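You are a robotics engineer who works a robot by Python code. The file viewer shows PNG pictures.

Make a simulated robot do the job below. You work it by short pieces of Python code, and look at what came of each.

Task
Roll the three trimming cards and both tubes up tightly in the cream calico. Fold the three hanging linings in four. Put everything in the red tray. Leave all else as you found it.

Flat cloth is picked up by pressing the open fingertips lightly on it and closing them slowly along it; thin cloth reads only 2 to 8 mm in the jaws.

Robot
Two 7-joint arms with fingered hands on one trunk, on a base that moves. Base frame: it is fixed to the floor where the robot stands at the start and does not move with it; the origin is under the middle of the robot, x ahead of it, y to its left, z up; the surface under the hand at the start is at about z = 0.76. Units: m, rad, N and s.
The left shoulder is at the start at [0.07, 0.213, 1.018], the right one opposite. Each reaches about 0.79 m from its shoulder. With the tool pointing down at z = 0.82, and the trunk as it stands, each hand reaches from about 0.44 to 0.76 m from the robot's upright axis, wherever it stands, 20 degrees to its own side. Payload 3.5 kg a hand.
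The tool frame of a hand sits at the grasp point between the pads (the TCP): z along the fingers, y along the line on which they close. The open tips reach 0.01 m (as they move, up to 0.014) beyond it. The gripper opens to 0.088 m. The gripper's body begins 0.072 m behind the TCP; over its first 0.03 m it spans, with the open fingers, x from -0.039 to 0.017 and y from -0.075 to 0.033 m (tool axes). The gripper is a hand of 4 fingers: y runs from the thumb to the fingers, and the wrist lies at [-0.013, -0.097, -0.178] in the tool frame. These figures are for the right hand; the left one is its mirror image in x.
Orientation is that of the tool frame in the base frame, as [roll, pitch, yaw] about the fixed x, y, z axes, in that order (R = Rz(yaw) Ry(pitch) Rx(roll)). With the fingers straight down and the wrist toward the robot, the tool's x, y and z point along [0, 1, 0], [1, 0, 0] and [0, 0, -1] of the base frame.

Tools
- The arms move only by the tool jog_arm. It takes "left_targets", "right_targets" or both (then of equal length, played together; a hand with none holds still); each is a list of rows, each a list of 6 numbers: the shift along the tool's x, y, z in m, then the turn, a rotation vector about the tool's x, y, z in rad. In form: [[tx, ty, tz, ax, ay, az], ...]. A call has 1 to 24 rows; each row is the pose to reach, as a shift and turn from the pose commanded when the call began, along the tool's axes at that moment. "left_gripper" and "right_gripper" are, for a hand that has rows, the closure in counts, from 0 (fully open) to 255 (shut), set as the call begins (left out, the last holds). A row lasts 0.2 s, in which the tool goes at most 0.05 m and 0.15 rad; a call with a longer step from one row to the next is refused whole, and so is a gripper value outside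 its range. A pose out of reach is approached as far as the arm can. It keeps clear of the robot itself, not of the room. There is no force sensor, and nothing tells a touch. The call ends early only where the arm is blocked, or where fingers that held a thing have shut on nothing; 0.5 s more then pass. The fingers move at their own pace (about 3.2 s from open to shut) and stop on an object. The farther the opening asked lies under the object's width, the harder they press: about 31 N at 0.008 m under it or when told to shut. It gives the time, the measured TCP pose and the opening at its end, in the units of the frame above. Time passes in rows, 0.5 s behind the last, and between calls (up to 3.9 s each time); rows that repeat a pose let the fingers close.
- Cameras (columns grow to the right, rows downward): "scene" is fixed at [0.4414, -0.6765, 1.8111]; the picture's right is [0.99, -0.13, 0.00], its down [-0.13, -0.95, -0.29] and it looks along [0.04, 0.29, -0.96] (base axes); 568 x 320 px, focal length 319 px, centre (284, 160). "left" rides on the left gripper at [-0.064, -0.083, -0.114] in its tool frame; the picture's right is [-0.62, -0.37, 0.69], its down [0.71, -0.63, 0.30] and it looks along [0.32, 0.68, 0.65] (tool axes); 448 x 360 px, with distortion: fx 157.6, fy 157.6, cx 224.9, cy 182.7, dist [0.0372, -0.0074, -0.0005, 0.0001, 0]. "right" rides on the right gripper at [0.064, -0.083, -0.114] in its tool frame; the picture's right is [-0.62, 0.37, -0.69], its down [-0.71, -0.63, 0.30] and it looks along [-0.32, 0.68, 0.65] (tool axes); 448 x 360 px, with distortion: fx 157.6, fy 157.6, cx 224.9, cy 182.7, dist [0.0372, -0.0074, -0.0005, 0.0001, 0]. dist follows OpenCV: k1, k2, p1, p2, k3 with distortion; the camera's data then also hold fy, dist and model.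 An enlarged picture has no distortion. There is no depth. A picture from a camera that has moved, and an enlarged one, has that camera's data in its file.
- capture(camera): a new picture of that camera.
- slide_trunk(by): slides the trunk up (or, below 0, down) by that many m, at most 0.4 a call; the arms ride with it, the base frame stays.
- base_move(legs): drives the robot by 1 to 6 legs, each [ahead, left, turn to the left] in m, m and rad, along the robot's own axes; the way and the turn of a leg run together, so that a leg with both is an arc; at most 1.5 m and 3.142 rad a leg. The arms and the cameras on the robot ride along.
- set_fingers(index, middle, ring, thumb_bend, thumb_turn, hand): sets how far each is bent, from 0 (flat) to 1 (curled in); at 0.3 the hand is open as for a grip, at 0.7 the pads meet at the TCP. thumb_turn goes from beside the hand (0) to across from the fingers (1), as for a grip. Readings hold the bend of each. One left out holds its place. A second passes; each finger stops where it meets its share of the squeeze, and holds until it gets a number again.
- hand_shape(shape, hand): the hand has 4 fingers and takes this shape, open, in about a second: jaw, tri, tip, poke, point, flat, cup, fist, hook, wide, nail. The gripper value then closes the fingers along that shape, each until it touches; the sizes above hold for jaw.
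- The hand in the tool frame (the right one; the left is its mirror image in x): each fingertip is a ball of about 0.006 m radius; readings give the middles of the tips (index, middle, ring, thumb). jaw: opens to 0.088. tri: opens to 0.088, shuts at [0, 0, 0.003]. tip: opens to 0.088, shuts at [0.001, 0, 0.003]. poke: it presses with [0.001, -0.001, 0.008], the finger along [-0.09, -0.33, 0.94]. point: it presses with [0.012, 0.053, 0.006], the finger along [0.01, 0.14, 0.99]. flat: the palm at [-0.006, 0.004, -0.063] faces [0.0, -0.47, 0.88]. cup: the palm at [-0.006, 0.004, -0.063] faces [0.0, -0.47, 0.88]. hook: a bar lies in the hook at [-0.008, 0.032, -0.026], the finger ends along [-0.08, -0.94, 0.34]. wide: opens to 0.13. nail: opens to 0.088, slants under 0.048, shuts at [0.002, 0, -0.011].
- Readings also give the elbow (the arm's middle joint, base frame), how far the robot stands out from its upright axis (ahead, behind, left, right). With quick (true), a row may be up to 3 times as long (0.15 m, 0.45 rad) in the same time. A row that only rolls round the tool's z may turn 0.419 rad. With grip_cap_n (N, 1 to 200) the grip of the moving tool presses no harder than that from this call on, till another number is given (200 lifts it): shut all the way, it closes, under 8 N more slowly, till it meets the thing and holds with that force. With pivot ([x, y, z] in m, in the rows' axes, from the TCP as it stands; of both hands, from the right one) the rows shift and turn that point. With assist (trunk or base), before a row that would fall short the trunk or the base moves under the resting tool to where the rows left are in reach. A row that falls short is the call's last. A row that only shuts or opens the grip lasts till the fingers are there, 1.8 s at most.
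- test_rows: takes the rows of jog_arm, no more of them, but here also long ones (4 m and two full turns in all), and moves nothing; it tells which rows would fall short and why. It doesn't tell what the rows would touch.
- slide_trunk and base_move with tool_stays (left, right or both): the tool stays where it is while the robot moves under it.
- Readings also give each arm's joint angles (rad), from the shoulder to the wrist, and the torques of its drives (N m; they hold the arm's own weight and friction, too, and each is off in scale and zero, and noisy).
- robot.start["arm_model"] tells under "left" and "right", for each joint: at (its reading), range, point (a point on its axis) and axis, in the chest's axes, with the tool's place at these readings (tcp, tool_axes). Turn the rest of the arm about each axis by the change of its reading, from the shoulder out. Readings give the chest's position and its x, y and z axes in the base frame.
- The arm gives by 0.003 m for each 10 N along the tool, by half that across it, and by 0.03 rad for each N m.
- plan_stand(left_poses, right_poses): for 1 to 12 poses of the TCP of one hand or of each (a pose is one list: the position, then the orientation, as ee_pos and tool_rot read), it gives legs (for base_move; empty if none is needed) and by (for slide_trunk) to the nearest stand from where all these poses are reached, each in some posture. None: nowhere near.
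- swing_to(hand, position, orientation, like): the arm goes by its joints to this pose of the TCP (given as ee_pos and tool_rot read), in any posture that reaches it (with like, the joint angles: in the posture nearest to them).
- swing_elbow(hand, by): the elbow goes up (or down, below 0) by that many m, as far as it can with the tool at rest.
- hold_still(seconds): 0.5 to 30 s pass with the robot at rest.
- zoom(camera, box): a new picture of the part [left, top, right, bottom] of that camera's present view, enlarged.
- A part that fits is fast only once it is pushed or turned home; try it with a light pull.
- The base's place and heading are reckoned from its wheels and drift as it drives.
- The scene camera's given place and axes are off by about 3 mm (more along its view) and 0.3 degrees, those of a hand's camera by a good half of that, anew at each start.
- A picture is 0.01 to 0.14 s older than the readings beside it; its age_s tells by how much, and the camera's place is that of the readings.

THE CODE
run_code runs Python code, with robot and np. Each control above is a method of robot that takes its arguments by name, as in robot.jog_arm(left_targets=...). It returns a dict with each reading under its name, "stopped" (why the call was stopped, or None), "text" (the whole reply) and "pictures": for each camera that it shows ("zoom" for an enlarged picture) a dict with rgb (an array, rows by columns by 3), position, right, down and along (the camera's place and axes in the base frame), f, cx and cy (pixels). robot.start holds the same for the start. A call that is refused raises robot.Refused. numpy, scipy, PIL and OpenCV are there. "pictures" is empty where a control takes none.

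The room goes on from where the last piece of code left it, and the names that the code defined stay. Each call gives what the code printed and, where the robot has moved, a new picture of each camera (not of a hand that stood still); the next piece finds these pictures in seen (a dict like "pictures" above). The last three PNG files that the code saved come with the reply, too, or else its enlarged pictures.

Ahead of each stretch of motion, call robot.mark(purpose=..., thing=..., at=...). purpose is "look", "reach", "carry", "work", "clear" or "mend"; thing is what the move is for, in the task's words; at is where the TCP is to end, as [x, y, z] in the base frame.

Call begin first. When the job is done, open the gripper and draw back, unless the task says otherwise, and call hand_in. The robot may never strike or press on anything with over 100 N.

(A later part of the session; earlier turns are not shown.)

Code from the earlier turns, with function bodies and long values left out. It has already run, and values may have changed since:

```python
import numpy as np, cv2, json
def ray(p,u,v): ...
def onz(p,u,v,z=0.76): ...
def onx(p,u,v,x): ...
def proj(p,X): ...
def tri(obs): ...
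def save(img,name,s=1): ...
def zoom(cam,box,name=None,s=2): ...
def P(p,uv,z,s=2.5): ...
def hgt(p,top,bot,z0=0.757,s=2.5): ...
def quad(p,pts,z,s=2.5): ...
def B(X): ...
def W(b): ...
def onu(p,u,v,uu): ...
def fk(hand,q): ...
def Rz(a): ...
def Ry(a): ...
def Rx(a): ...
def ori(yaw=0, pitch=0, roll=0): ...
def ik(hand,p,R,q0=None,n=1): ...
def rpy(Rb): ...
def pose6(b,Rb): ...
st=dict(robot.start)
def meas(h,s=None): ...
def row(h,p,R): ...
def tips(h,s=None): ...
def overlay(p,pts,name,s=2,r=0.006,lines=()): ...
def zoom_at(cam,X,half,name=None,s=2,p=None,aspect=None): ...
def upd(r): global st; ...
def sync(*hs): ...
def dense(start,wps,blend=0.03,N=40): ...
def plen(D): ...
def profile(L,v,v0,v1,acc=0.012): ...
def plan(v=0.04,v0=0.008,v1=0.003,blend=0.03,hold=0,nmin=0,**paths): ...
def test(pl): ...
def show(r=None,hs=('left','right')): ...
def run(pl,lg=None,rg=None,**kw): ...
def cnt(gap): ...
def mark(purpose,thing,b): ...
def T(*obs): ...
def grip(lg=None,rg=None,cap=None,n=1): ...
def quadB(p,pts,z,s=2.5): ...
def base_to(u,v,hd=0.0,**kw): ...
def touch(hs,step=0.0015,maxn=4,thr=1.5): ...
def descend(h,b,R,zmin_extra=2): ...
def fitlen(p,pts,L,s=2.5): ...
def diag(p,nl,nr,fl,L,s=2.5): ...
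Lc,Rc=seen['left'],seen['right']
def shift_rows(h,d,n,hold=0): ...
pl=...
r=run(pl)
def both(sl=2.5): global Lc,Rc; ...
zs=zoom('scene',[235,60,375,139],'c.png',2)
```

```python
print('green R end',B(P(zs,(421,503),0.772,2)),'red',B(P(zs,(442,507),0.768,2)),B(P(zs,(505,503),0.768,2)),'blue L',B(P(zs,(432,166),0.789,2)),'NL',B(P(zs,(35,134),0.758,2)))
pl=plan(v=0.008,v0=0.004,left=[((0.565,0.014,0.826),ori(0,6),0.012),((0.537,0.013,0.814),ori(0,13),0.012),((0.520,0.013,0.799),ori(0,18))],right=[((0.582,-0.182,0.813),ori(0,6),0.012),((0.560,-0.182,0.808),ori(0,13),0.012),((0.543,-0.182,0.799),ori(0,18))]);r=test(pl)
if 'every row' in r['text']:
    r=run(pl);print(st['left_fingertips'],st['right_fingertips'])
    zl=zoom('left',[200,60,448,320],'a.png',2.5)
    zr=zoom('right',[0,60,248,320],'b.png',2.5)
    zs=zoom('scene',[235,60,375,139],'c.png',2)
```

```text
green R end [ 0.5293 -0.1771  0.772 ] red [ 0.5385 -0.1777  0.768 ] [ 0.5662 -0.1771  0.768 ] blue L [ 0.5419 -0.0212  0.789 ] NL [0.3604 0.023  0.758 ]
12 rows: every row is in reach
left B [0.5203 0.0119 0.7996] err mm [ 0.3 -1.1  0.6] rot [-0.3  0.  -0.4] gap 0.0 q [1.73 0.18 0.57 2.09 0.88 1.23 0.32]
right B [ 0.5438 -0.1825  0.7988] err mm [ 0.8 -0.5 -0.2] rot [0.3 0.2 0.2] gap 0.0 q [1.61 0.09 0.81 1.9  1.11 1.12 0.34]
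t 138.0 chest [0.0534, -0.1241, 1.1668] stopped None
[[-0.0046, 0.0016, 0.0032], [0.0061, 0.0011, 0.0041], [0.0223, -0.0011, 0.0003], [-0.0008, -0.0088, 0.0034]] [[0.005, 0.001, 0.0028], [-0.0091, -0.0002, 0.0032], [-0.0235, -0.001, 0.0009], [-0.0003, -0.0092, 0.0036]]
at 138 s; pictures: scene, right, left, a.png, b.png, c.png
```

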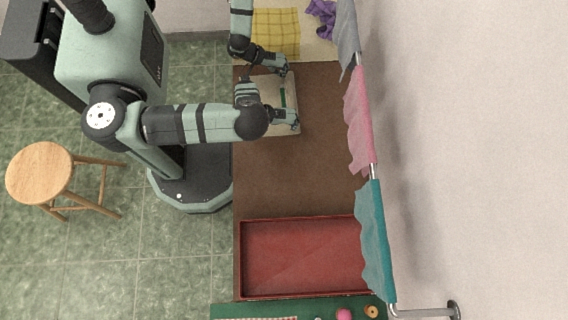

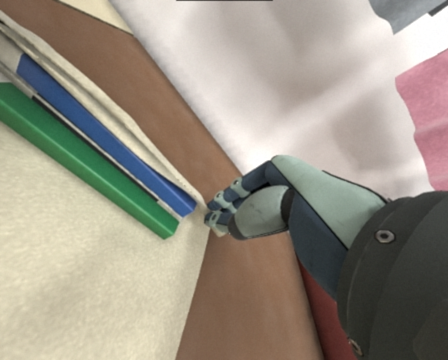

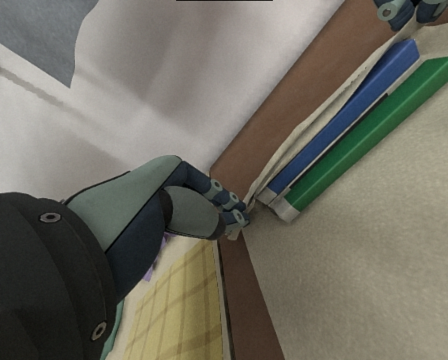

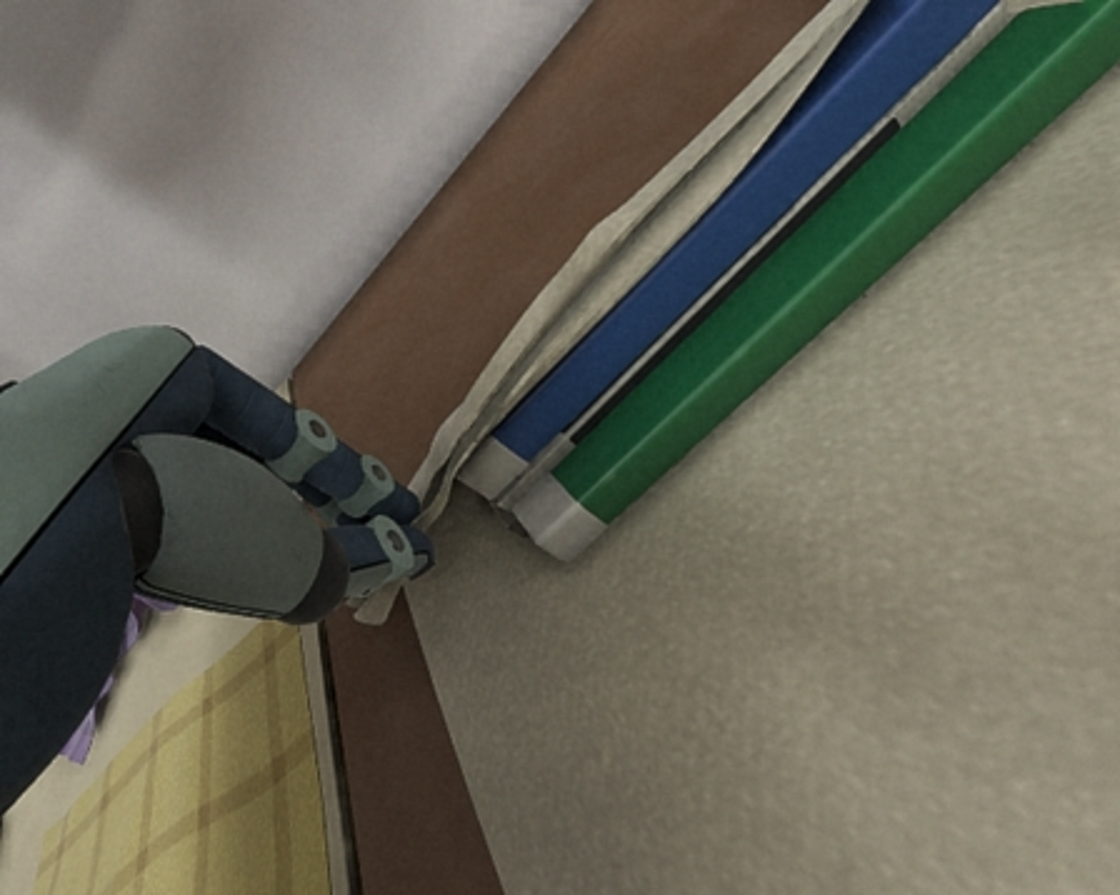

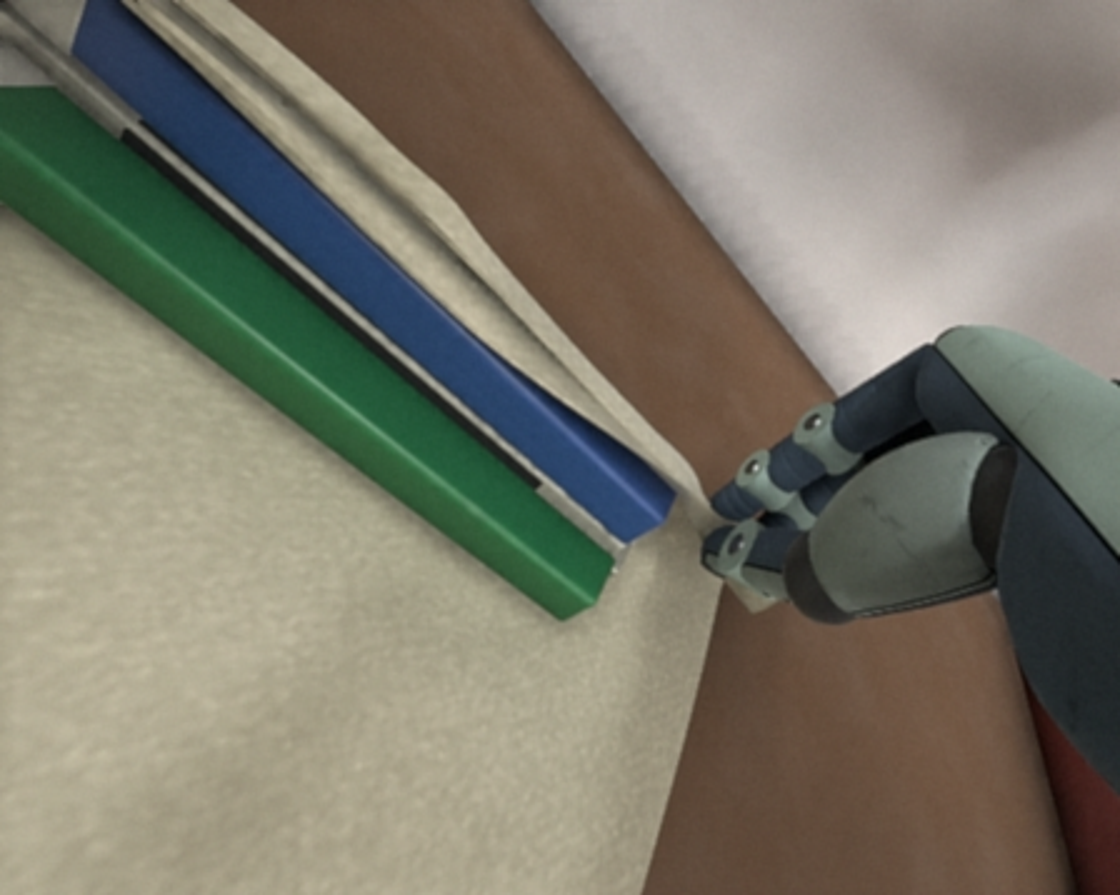

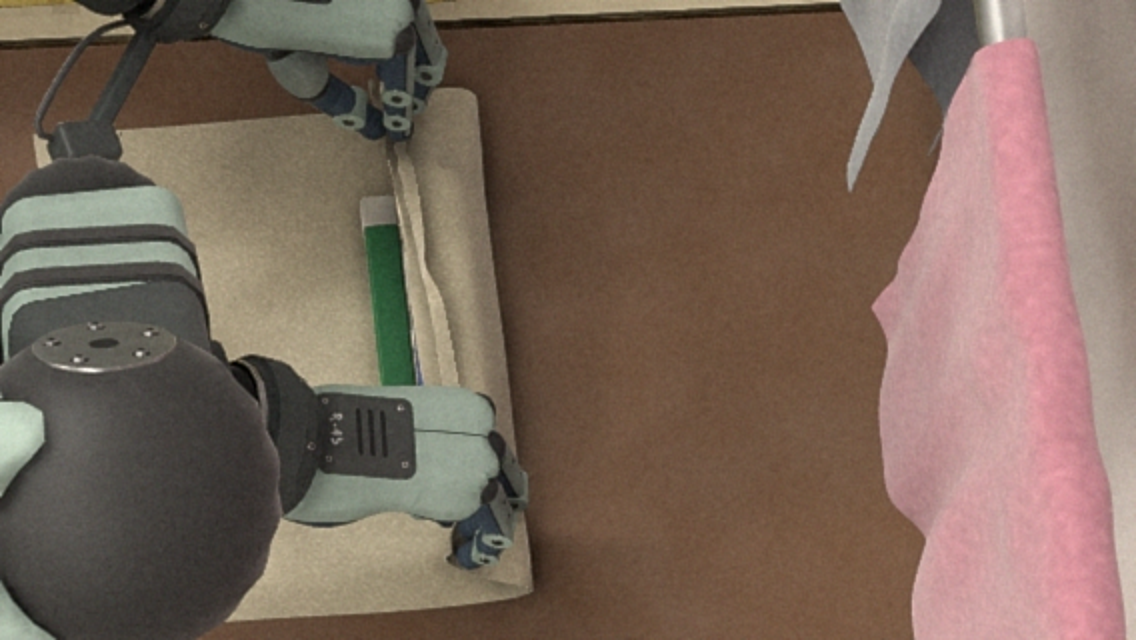

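```python
pl=plan(v=0.005,v0=0.003,left=[((0.507,0.013,0.787),ori(0,20))],right=[((0.523,-0.182,0.788),ori(0,20))]);r=test(pl)
if 'every row' in r['text']:
    r=run(pl);print(st['left_fingertips'],st['right_fingertips'])
    zl=zoom('left',[200,30,448,290],'a.png',2.5)
    zr=zoom('right',[0,30,248,290],'b.png',2.5)
    zs=zoom('scene',[235,60,375,139],'c.png',2)
```

```text
5 rows: every row is in reach
left B [0.5067 0.012  0.7868] err mm [-0.3 -1.  -0.2] rot [-0.1 -0.  -0. ] gap 0.0 q [1.56 0.26 0.71 2.07 1.09 1.36 0.35]
right B [ 0.5243 -0.1825  0.7884] err mm [ 1.3 -0.5  0.4] rot [ 0.  -0.1  0.3] gap 0.0 q [1.49 0.08 0.87 1.89 1.37 1.25 0.53]
t 139.5 chest [0.0526, -0.1236, 1.1669] stopped None
[[-0.0046, 0.0016, 0.0032], [0.0053, 0.0017, 0.0032], [0.0223, -0.0011, 0.0003], [-0.0008, -0.0088, 0.0034]] [[0.005, 0.001, 0.0028], [-0.0101, -0.0009, 0.0031], [-0.0235, -0.001, 0.0009], [-0.0003, -0.0092, 0.0036]]
at 139 s; pictures: scene, right, left, a.png, b.png, c.png
```

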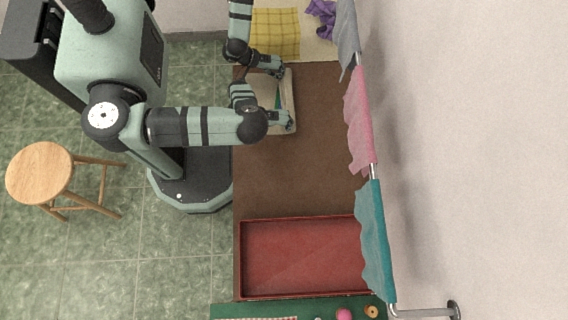

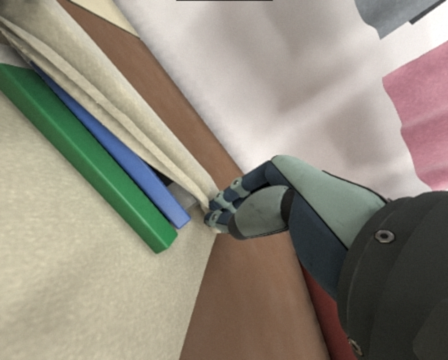

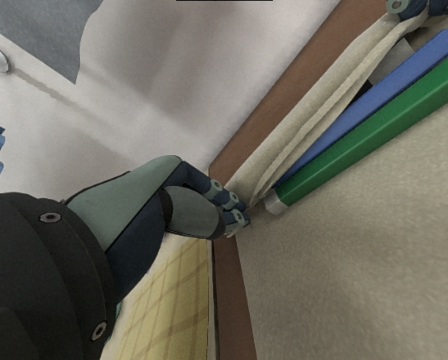

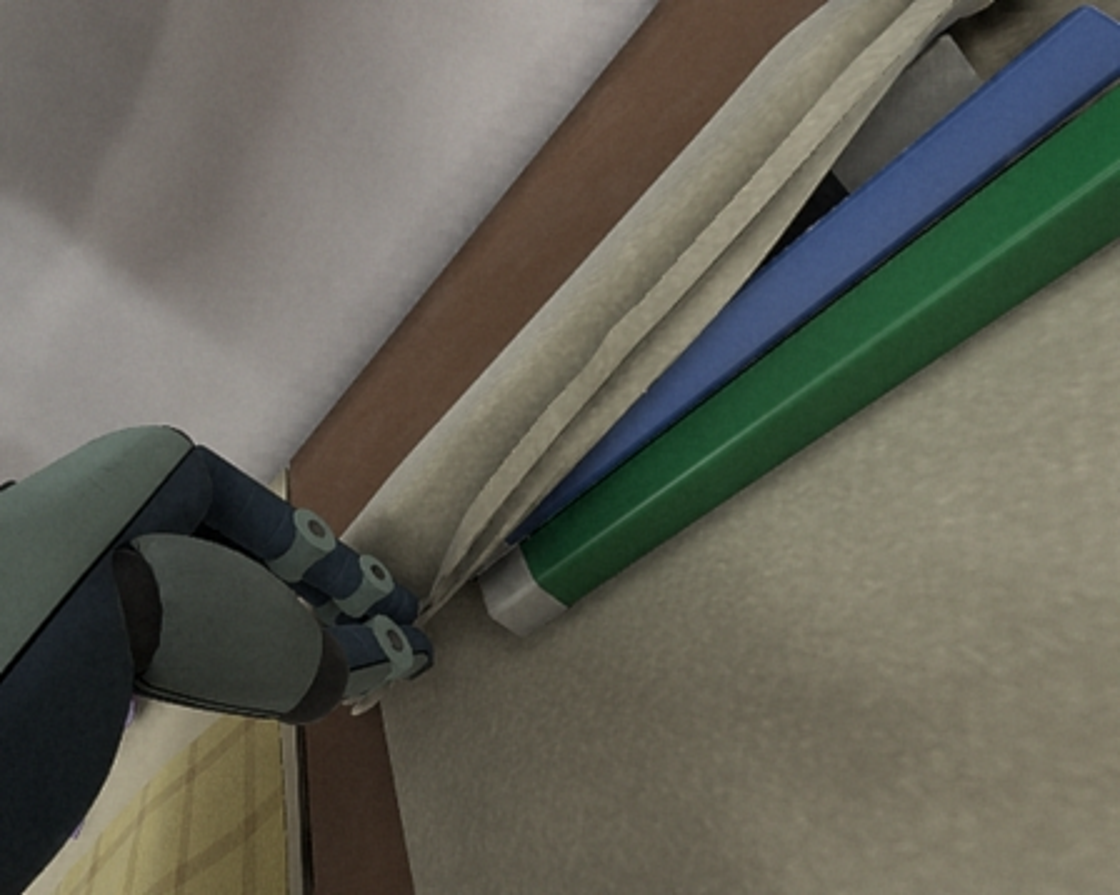

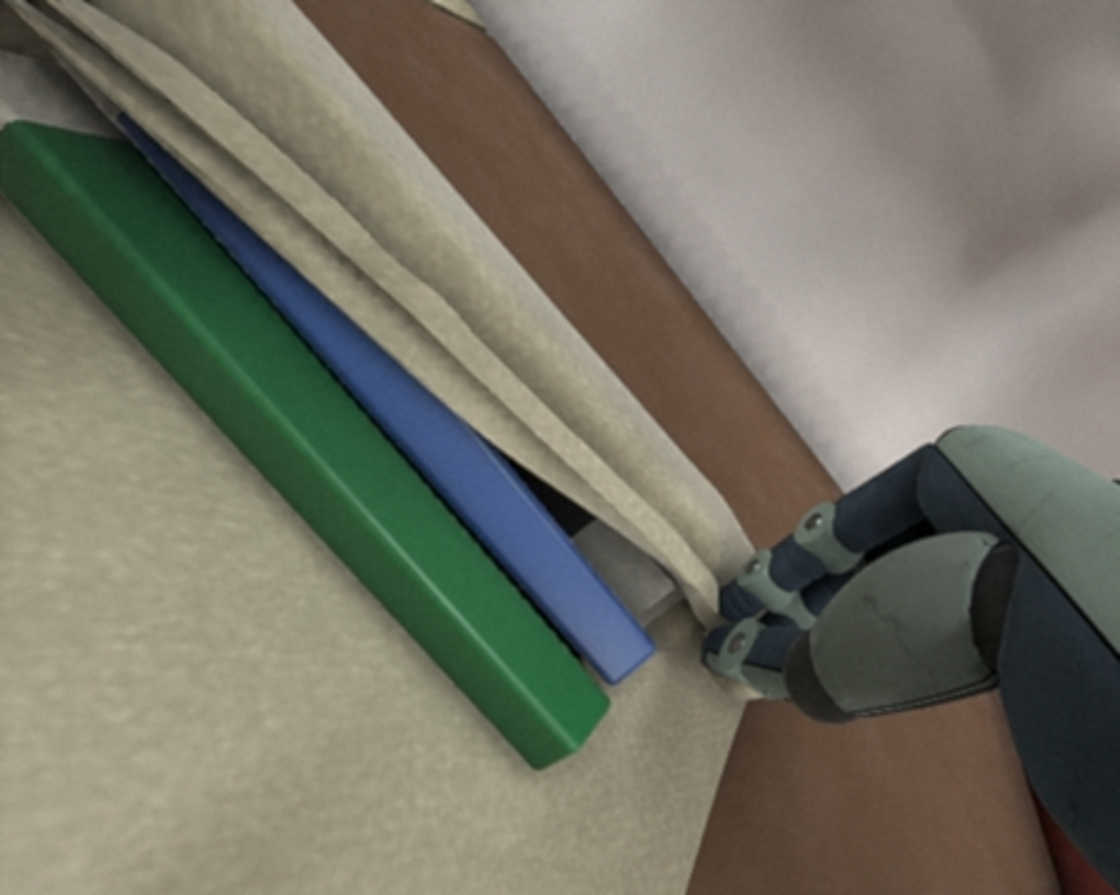

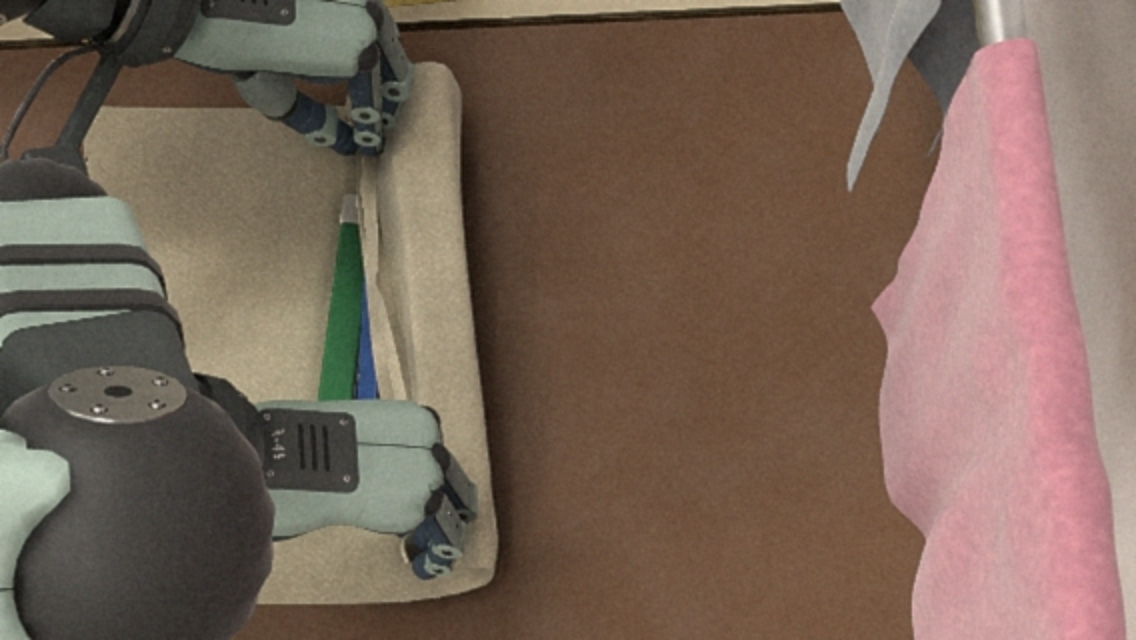

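```python
mark('clear','cream calico',(0.47,0.013,0.82))
pl=plan(v=0.007,v0=0.005,v1=0.006,left=[((0.462,0.014,0.786),ori(0,6))],right=[((0.470,-0.183,0.787),ori(0,6))],nmin=9);r=test(pl)
if 'every row' in r['text']:
    r=run(pl,lg=cnt(0.04),rg=cnt(0.04));print(st['left_fingertips'],st['right_fingertips'])
    zl=zoom('left',[200,30,448,290],'a.png',2.5)
    zr=zoom('right',[0,30,248,290],'b.png',2.5)
    zs=zoom('scene',[235,60,375,139],'c.png',2)
```

```text
11 rows: every row is in reach
left B [0.4626 0.0139 0.7853] err mm [ 0.6 -0.1 -0.7] rot [ 0.1  0.1 -0.1] gap 0.0403 q [1.66 0.3  0.73 2.2  1.05 1.1  0.31]
right B [ 0.4707 -0.1835  0.7865] err mm [ 0.7 -0.5 -0.5] rot [-0.   0.1  0.3] gap 0.0386 q [ 1.69 -0.04  0.75  2.07  1.19  0.92  0.62]
t 142.7 chest [0.0533, -0.1237, 1.1665] stopped None
[[-0.0043, 0.0262, 0.0031], [0.0094, 0.0257, 0.0024], [0.0231, 0.0258, 0.0], [0.0003, -0.0268, 0.0016]] [[0.0047, 0.0262, 0.0041], [-0.01, 0.0255, 0.0024], [-0.0233, 0.0255, 0.0], [0.0005, -0.0274, 0.0036]]
at 143 s; pictures: scene, right, left, a.png, b.png, c.png
```

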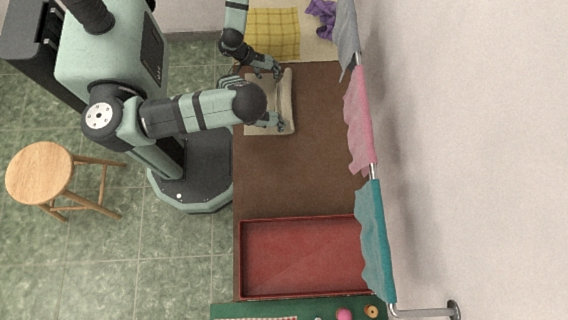

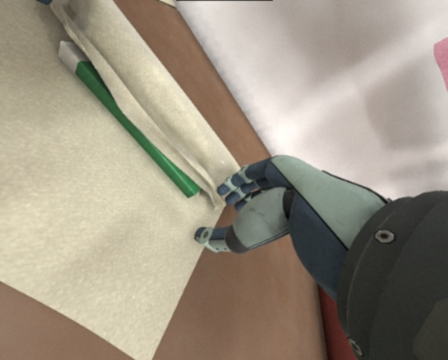

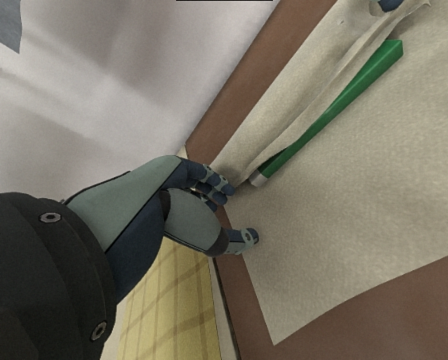

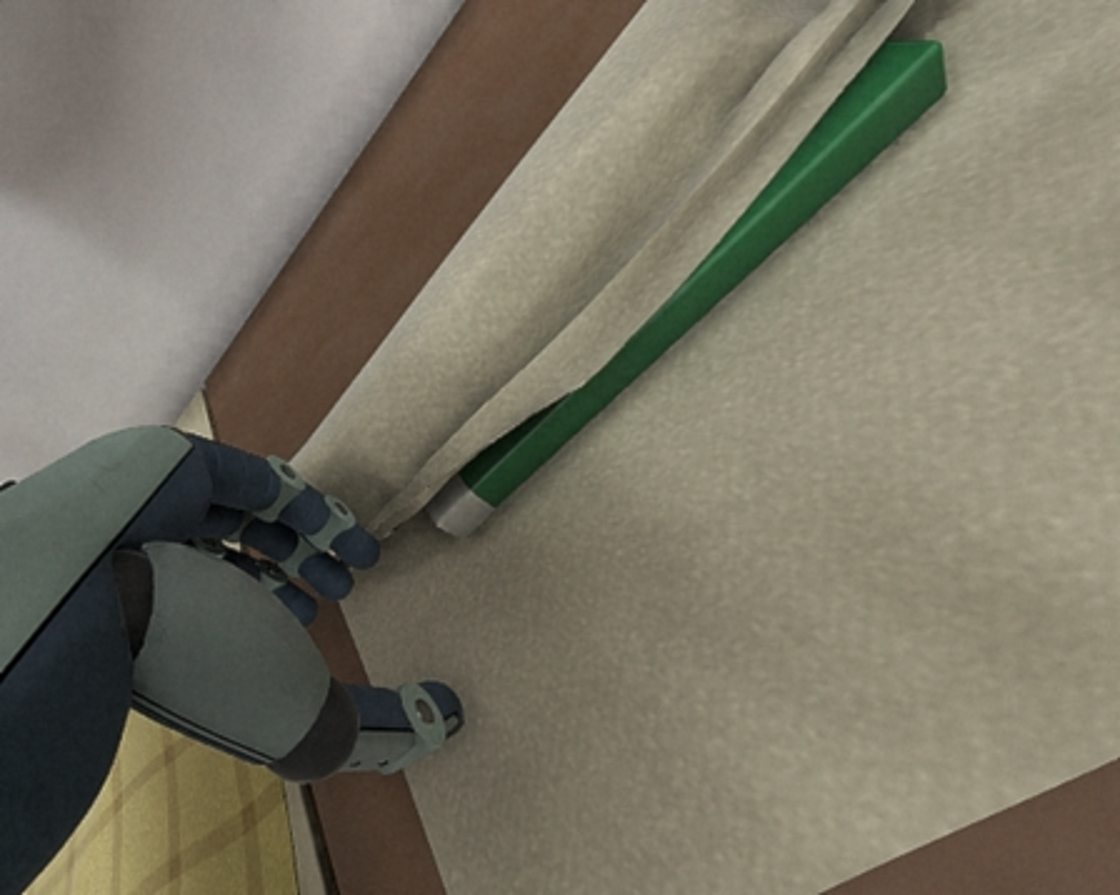

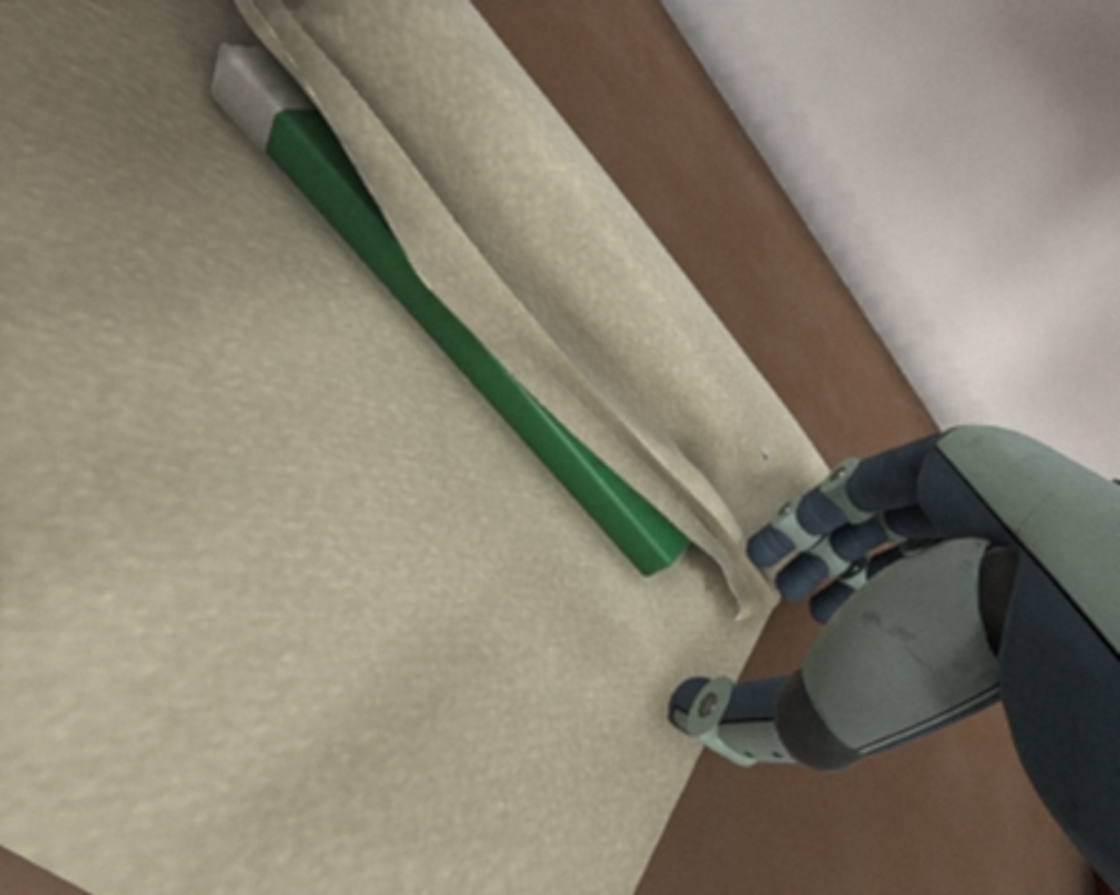

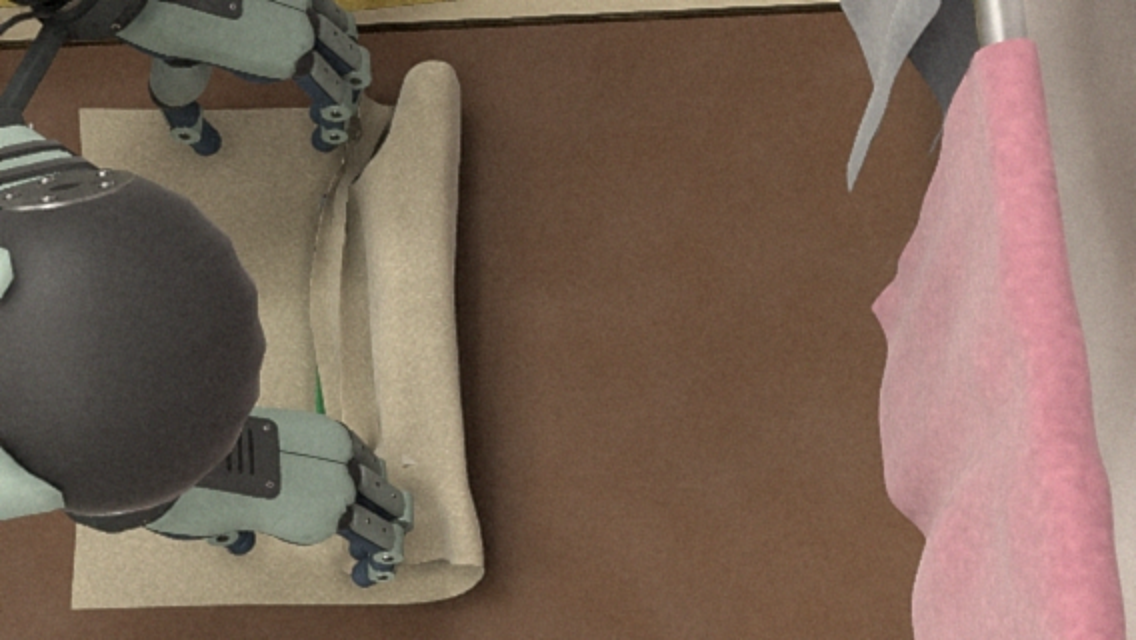

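```python
print('NL',B(P(zs,(80,109),0.758,2)),B(P(seen['left'],(274,345),0.759,1)),'NR',B(P(zs,(72,608),0.758,2)))
print('green',B(P(zr,(644,575),0.759)),B(P(zr,(266,150),0.759)),B(P(zl,(468,535),0.76)),B(P(zl,(945,90),0.76)))
print('far',[B(P(zs,q,0.775,2)) for q in [(461,100),(455,300),(465,450),(483,570)]])
mark('reach','cream calico',(0.39,0.013,0.768))
r=base_to(-0.014,-0.121)
zl=zoom('left',[168,130,388,340],None);overlay(zl,tips('left'),'a.png',2.5)
zr=zoom('right',[60,130,280,340],None);overlay(zr,tips('right'),'b.png',2.5)
zs=zoom('scene',[235,60,375,139],'c.png',2)
```

```text
NL [0.3813 0.0352 0.758 ] [0.3745 0.0474 0.759 ] NR [ 0.3751 -0.2135  0.758 ]
green [ 0.4805 -0.1597  0.759 ] [ 0.4912 -0.0222  0.759 ] [ 0.4843 -0.0142  0.76  ] [ 0.4752 -0.159   0.76  ]
far [array([0.5575, 0.0208, 0.775 ]), array([ 0.5493, -0.0809,  0.775 ]), array([ 0.5497, -0.1542,  0.775 ]), array([ 0.5544, -0.2111,  0.775 ])]
base [-0.0161 -0.1207  0.    ] -0.19932437666432595
left B [0.3866 0.0141 0.7853] err mm [0. 0. 0.] rot [0. 0. 0.] gap 0.0403 q [1.66 0.3  0.73 2.2  1.05 1.1  0.31]
right B [ 0.3944 -0.1833  0.7855] err mm [0. 0. 0.] rot [0. 0. 0.] gap 0.0386 q [ 1.69 -0.04  0.75  2.07  1.19  0.92  0.63]
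t 144.4 chest [-0.0221, -0.1175, 1.1665] stopped None
at 144 s; pictures: scene, right, left, a.png, b.png, c.png
```

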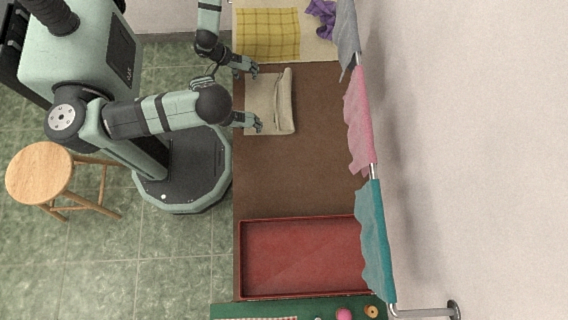

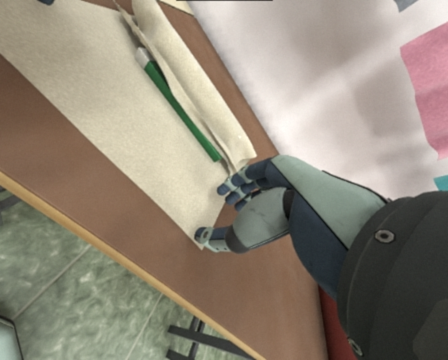

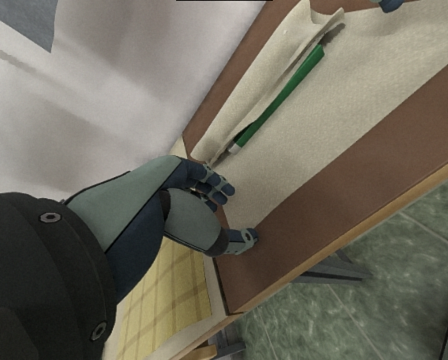

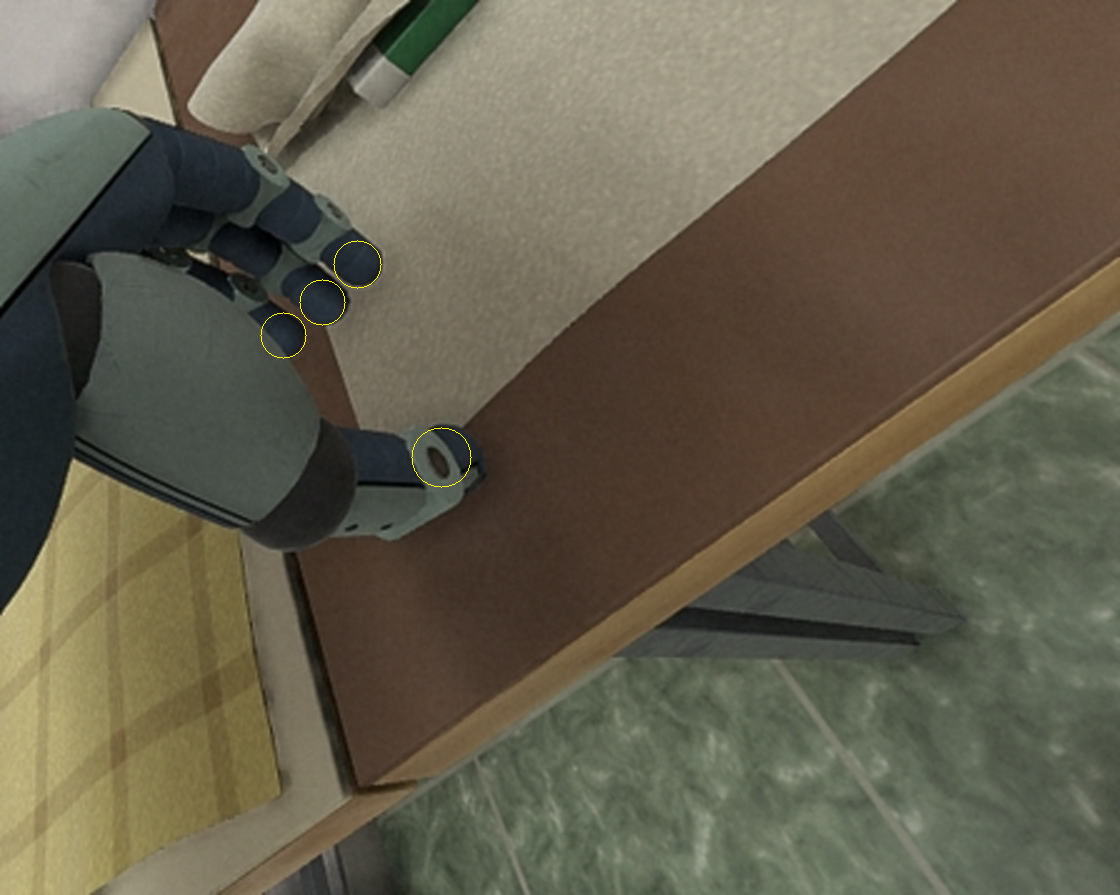

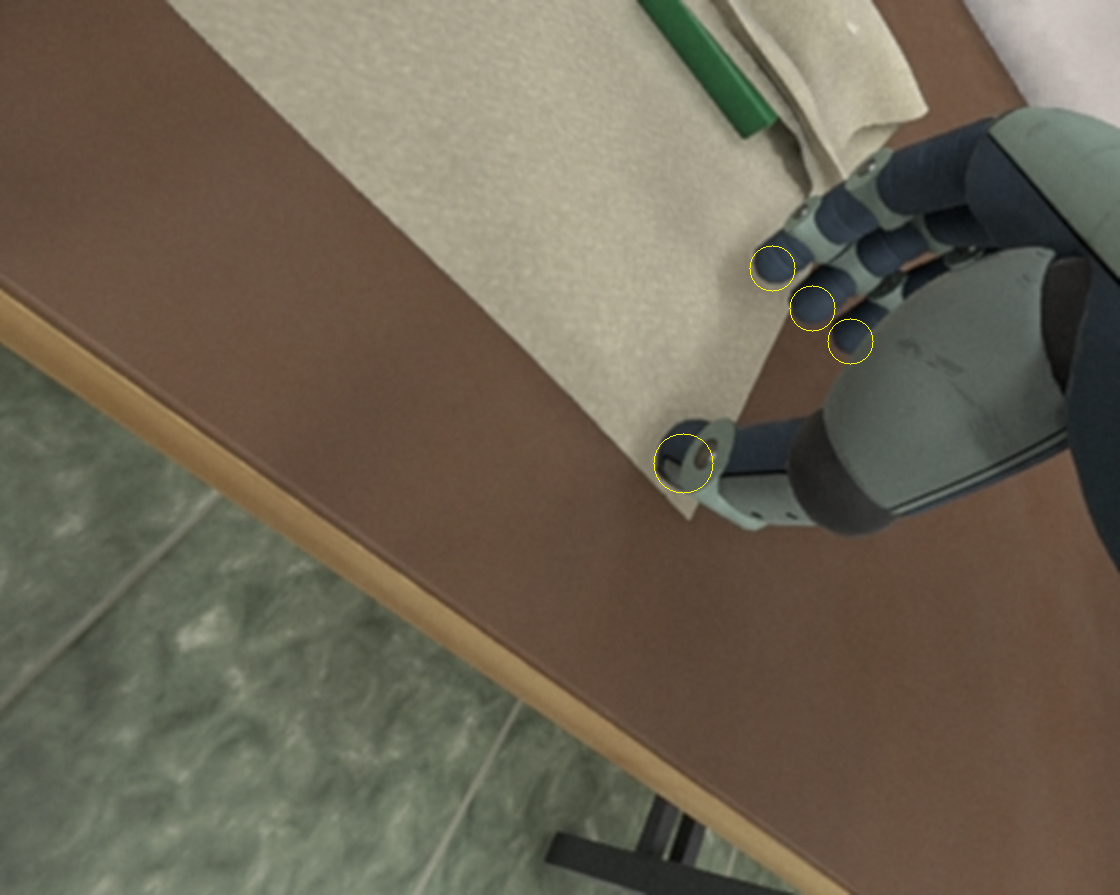

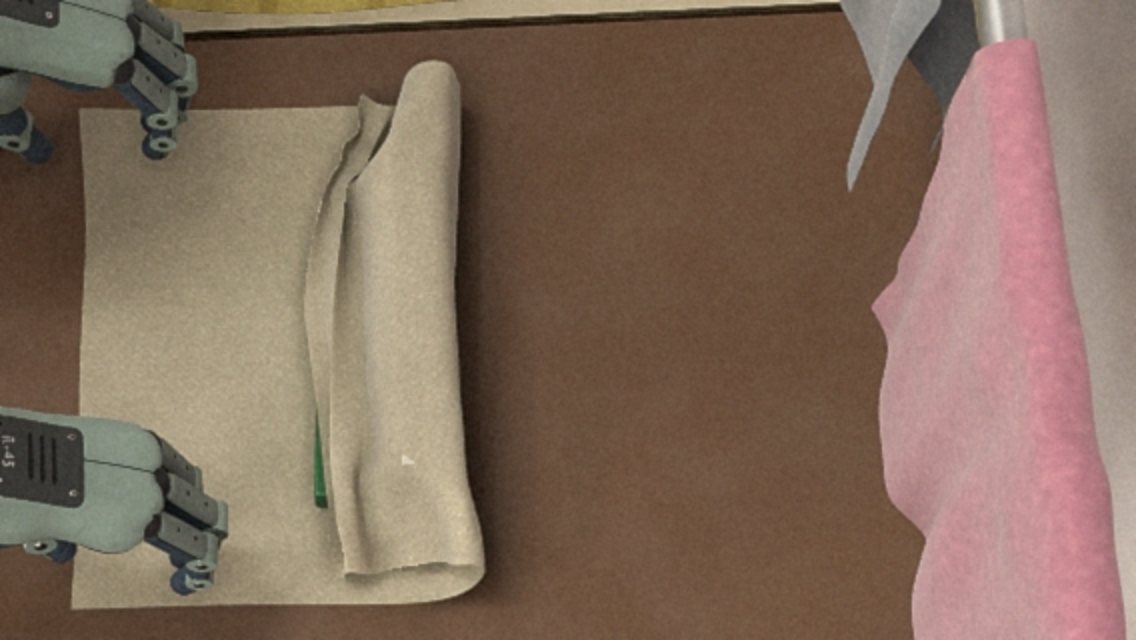

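```python
eL=[B(P(zl,q,0.7595)) for q in [(467,425),(600,298),(958,0)]];print(eL,'side',B(P(zl,(357,428),0.7595)))
eR=[B(P(zr,q,0.759)) for q in [(690,520),(600,425),(400,232)]];print(eR)
print('green',B(P(zr,(745,138),0.759)),B(P(zl,(380,108),0.76)))
uL=np.interp(0.016,[e[1] for e in eL[::-1]],[e[0] for e in eL[::-1]]);uR=np.interp(-0.180,[e[1] for e in eR],[e[0] for e in eR]);print(uL,uR)
pl=plan(v=0.01,v1=0.0015,left=[((uL+0.021,0.016,0.778),ori(0,1.5),0.004),((uL+0.021,0.016,0.7660),ori(0,1))],right=[((uR+0.021,-0.180,0.778),ori(0,1),0.004),((uR+0.021,-0.180,0.7660),ori(0,1))]);r=test(pl)
if 'every row' in r['text']:
    print(st['left_joint torques'],st['right_joint torques'])
    r=run(pl);print(st['left_joint torques'],st['right_joint torques'])
    zl=zoom('left',[178,150,318,290],'a.png',2.5)
    zr=zoom('right',[130,150,270,290],'b.png',2.5)
```

```text
[array([0.375 , 0.0169, 0.7595]), array([ 0.3759, -0.0255,  0.7595]), array([ 0.3715, -0.1047,  0.7595])] side [0.3969 0.0466 0.7595]
[array([ 0.3704, -0.2027,  0.759 ]), array([ 0.3732, -0.1717,  0.759 ]), array([ 0.3756, -0.1153,  0.759 ])]
green [ 0.483  -0.1612  0.759 ] [ 0.4859 -0.0114  0.76  ]
0.3750619362605435 0.37245478808812915
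5 rows: every row is in reach
[11.23, -0.35, 3.39, 0.81, 0.13, 0.53, 0.06] [12.89, 0.74, 3.06, 0.16, 0.44, 0.27, 0.03]
left B [0.3948 0.0161 0.7673] err mm [-1.3  0.1  1.3] rot [-0.1 -0.2 -0. ] gap 0.0405 q [1.68 0.35 0.67 2.12 0.76 0.98 0.02]
right B [ 0.3933 -0.1801  0.7687] err mm [-0.1 -0.1  2.7] rot [ 0.  -0.2  0.2] gap 0.0388 q [1.68 0.01 0.74 2.01 1.03 0.85 0.43]
t 145.8 chest [-0.0235, -0.1174, 1.1665] stopped None
[10.56, 0.68, 2.19, 0.02, -0.08, -0.06, -0.05] [11.59, 0.62, 2.44, 0.16, 0.09, -0.2, -0.09]
at 146 s; pictures: scene, right, left, a.png, b.png
```

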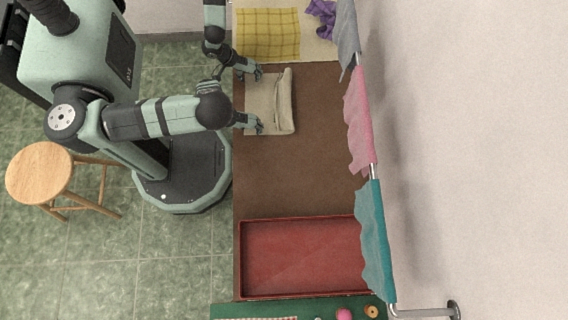

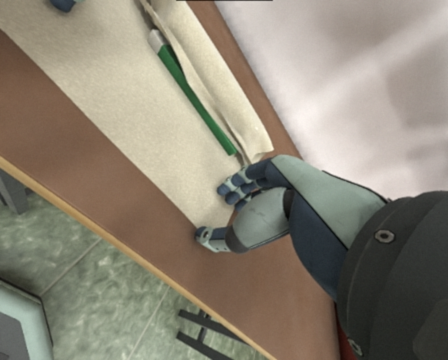

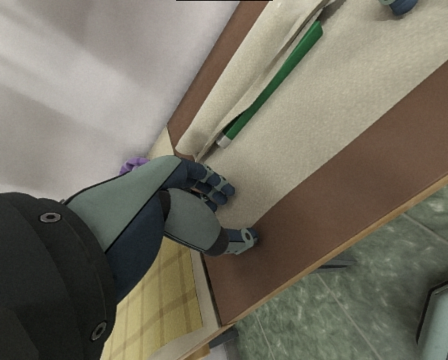

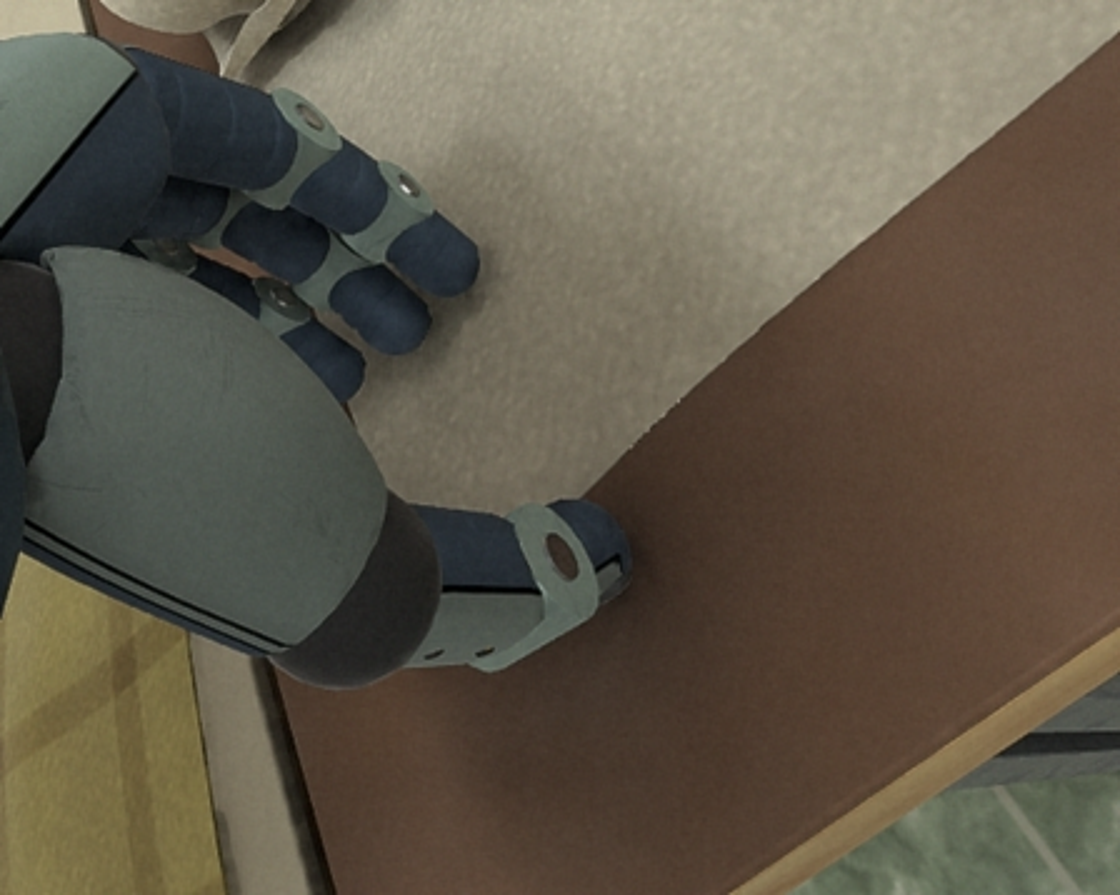

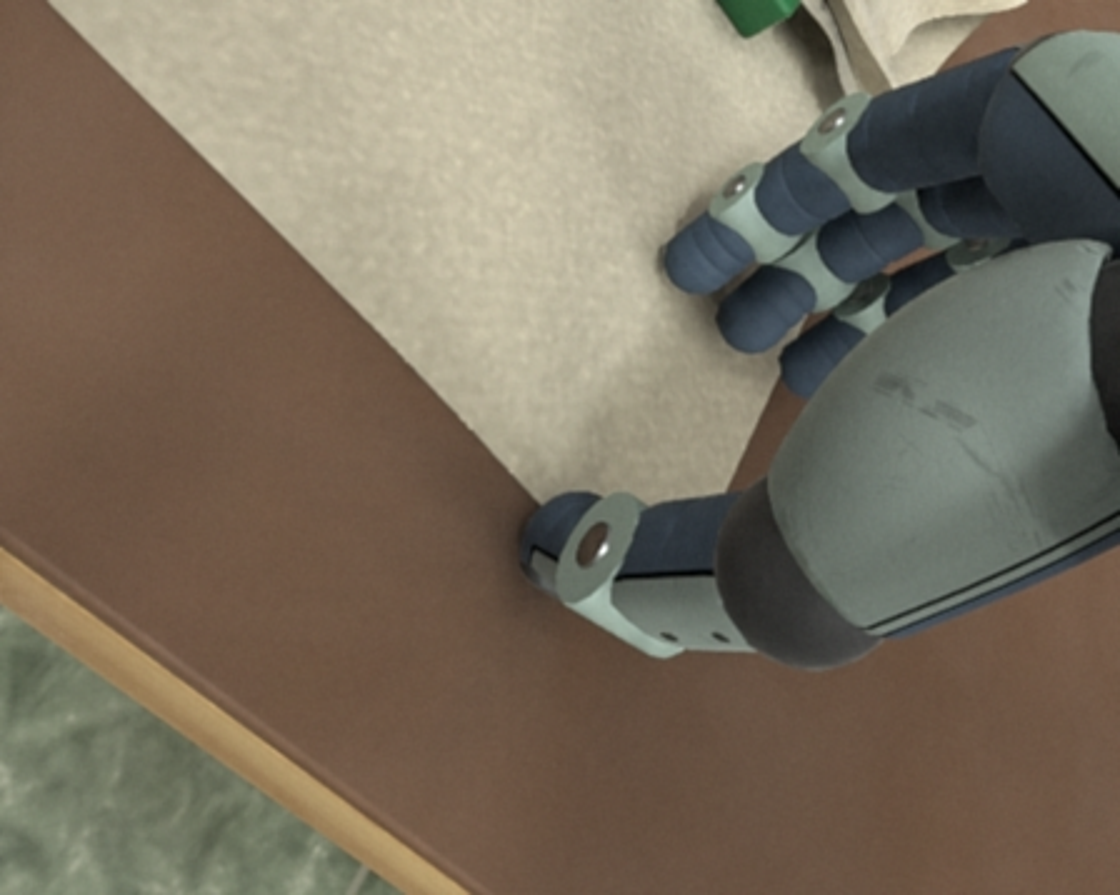

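```python
mark('work','cream calico',(0.56,0.016,0.80))
pl={'left':shift_rows('left',(0.012,0,-0.0012),8,3),'right':shift_rows('right',(0.012,0,0),8,3)}
r=run(pl,lg=255,rg=255,grip_cap_n=8)
print(st['left_fingertips'],st['right_fingertips'])
zl=zoom('left',[178,140,318,270],'a.png',2.5)
zr=zoom('right',[130,140,270,270],'b.png',2.5)
zs=zoom('scene',[235,60,375,139],'c.png',2)
```

```text
left B [0.407  0.0148 0.7685] err mm [-1.  -1.2  3.7] rot [-0.2 -0.2  0.1] gap 0.0 q [ 1.7   0.35  0.67  2.09  0.72  0.94 -0.03]
right B [ 0.4043 -0.1797  0.7689] err mm [-1.1  0.3  2.9] rot [ 0.1 -0.  -0.1] gap 0.0 q [1.69 0.02 0.74 1.98 0.97 0.82 0.37]
t 148.5 chest [-0.0245, -0.1177, 1.1666] stopped None
[[-0.0052, -0.0015, 0.0017], [0.0087, -0.0009, 0.0041], [0.0233, -0.0003, 0.0016], [-0.0004, -0.0091, 0.004]] [[0.0066, 0.0001, 0.0033], [-0.0093, -0.0007, 0.0042], [-0.0229, -0.0014, 0.0014], [-0.0021, -0.0034, 0.0043]]
at 149 s; pictures: scene, right, left, a.png, b.png, c.png
```

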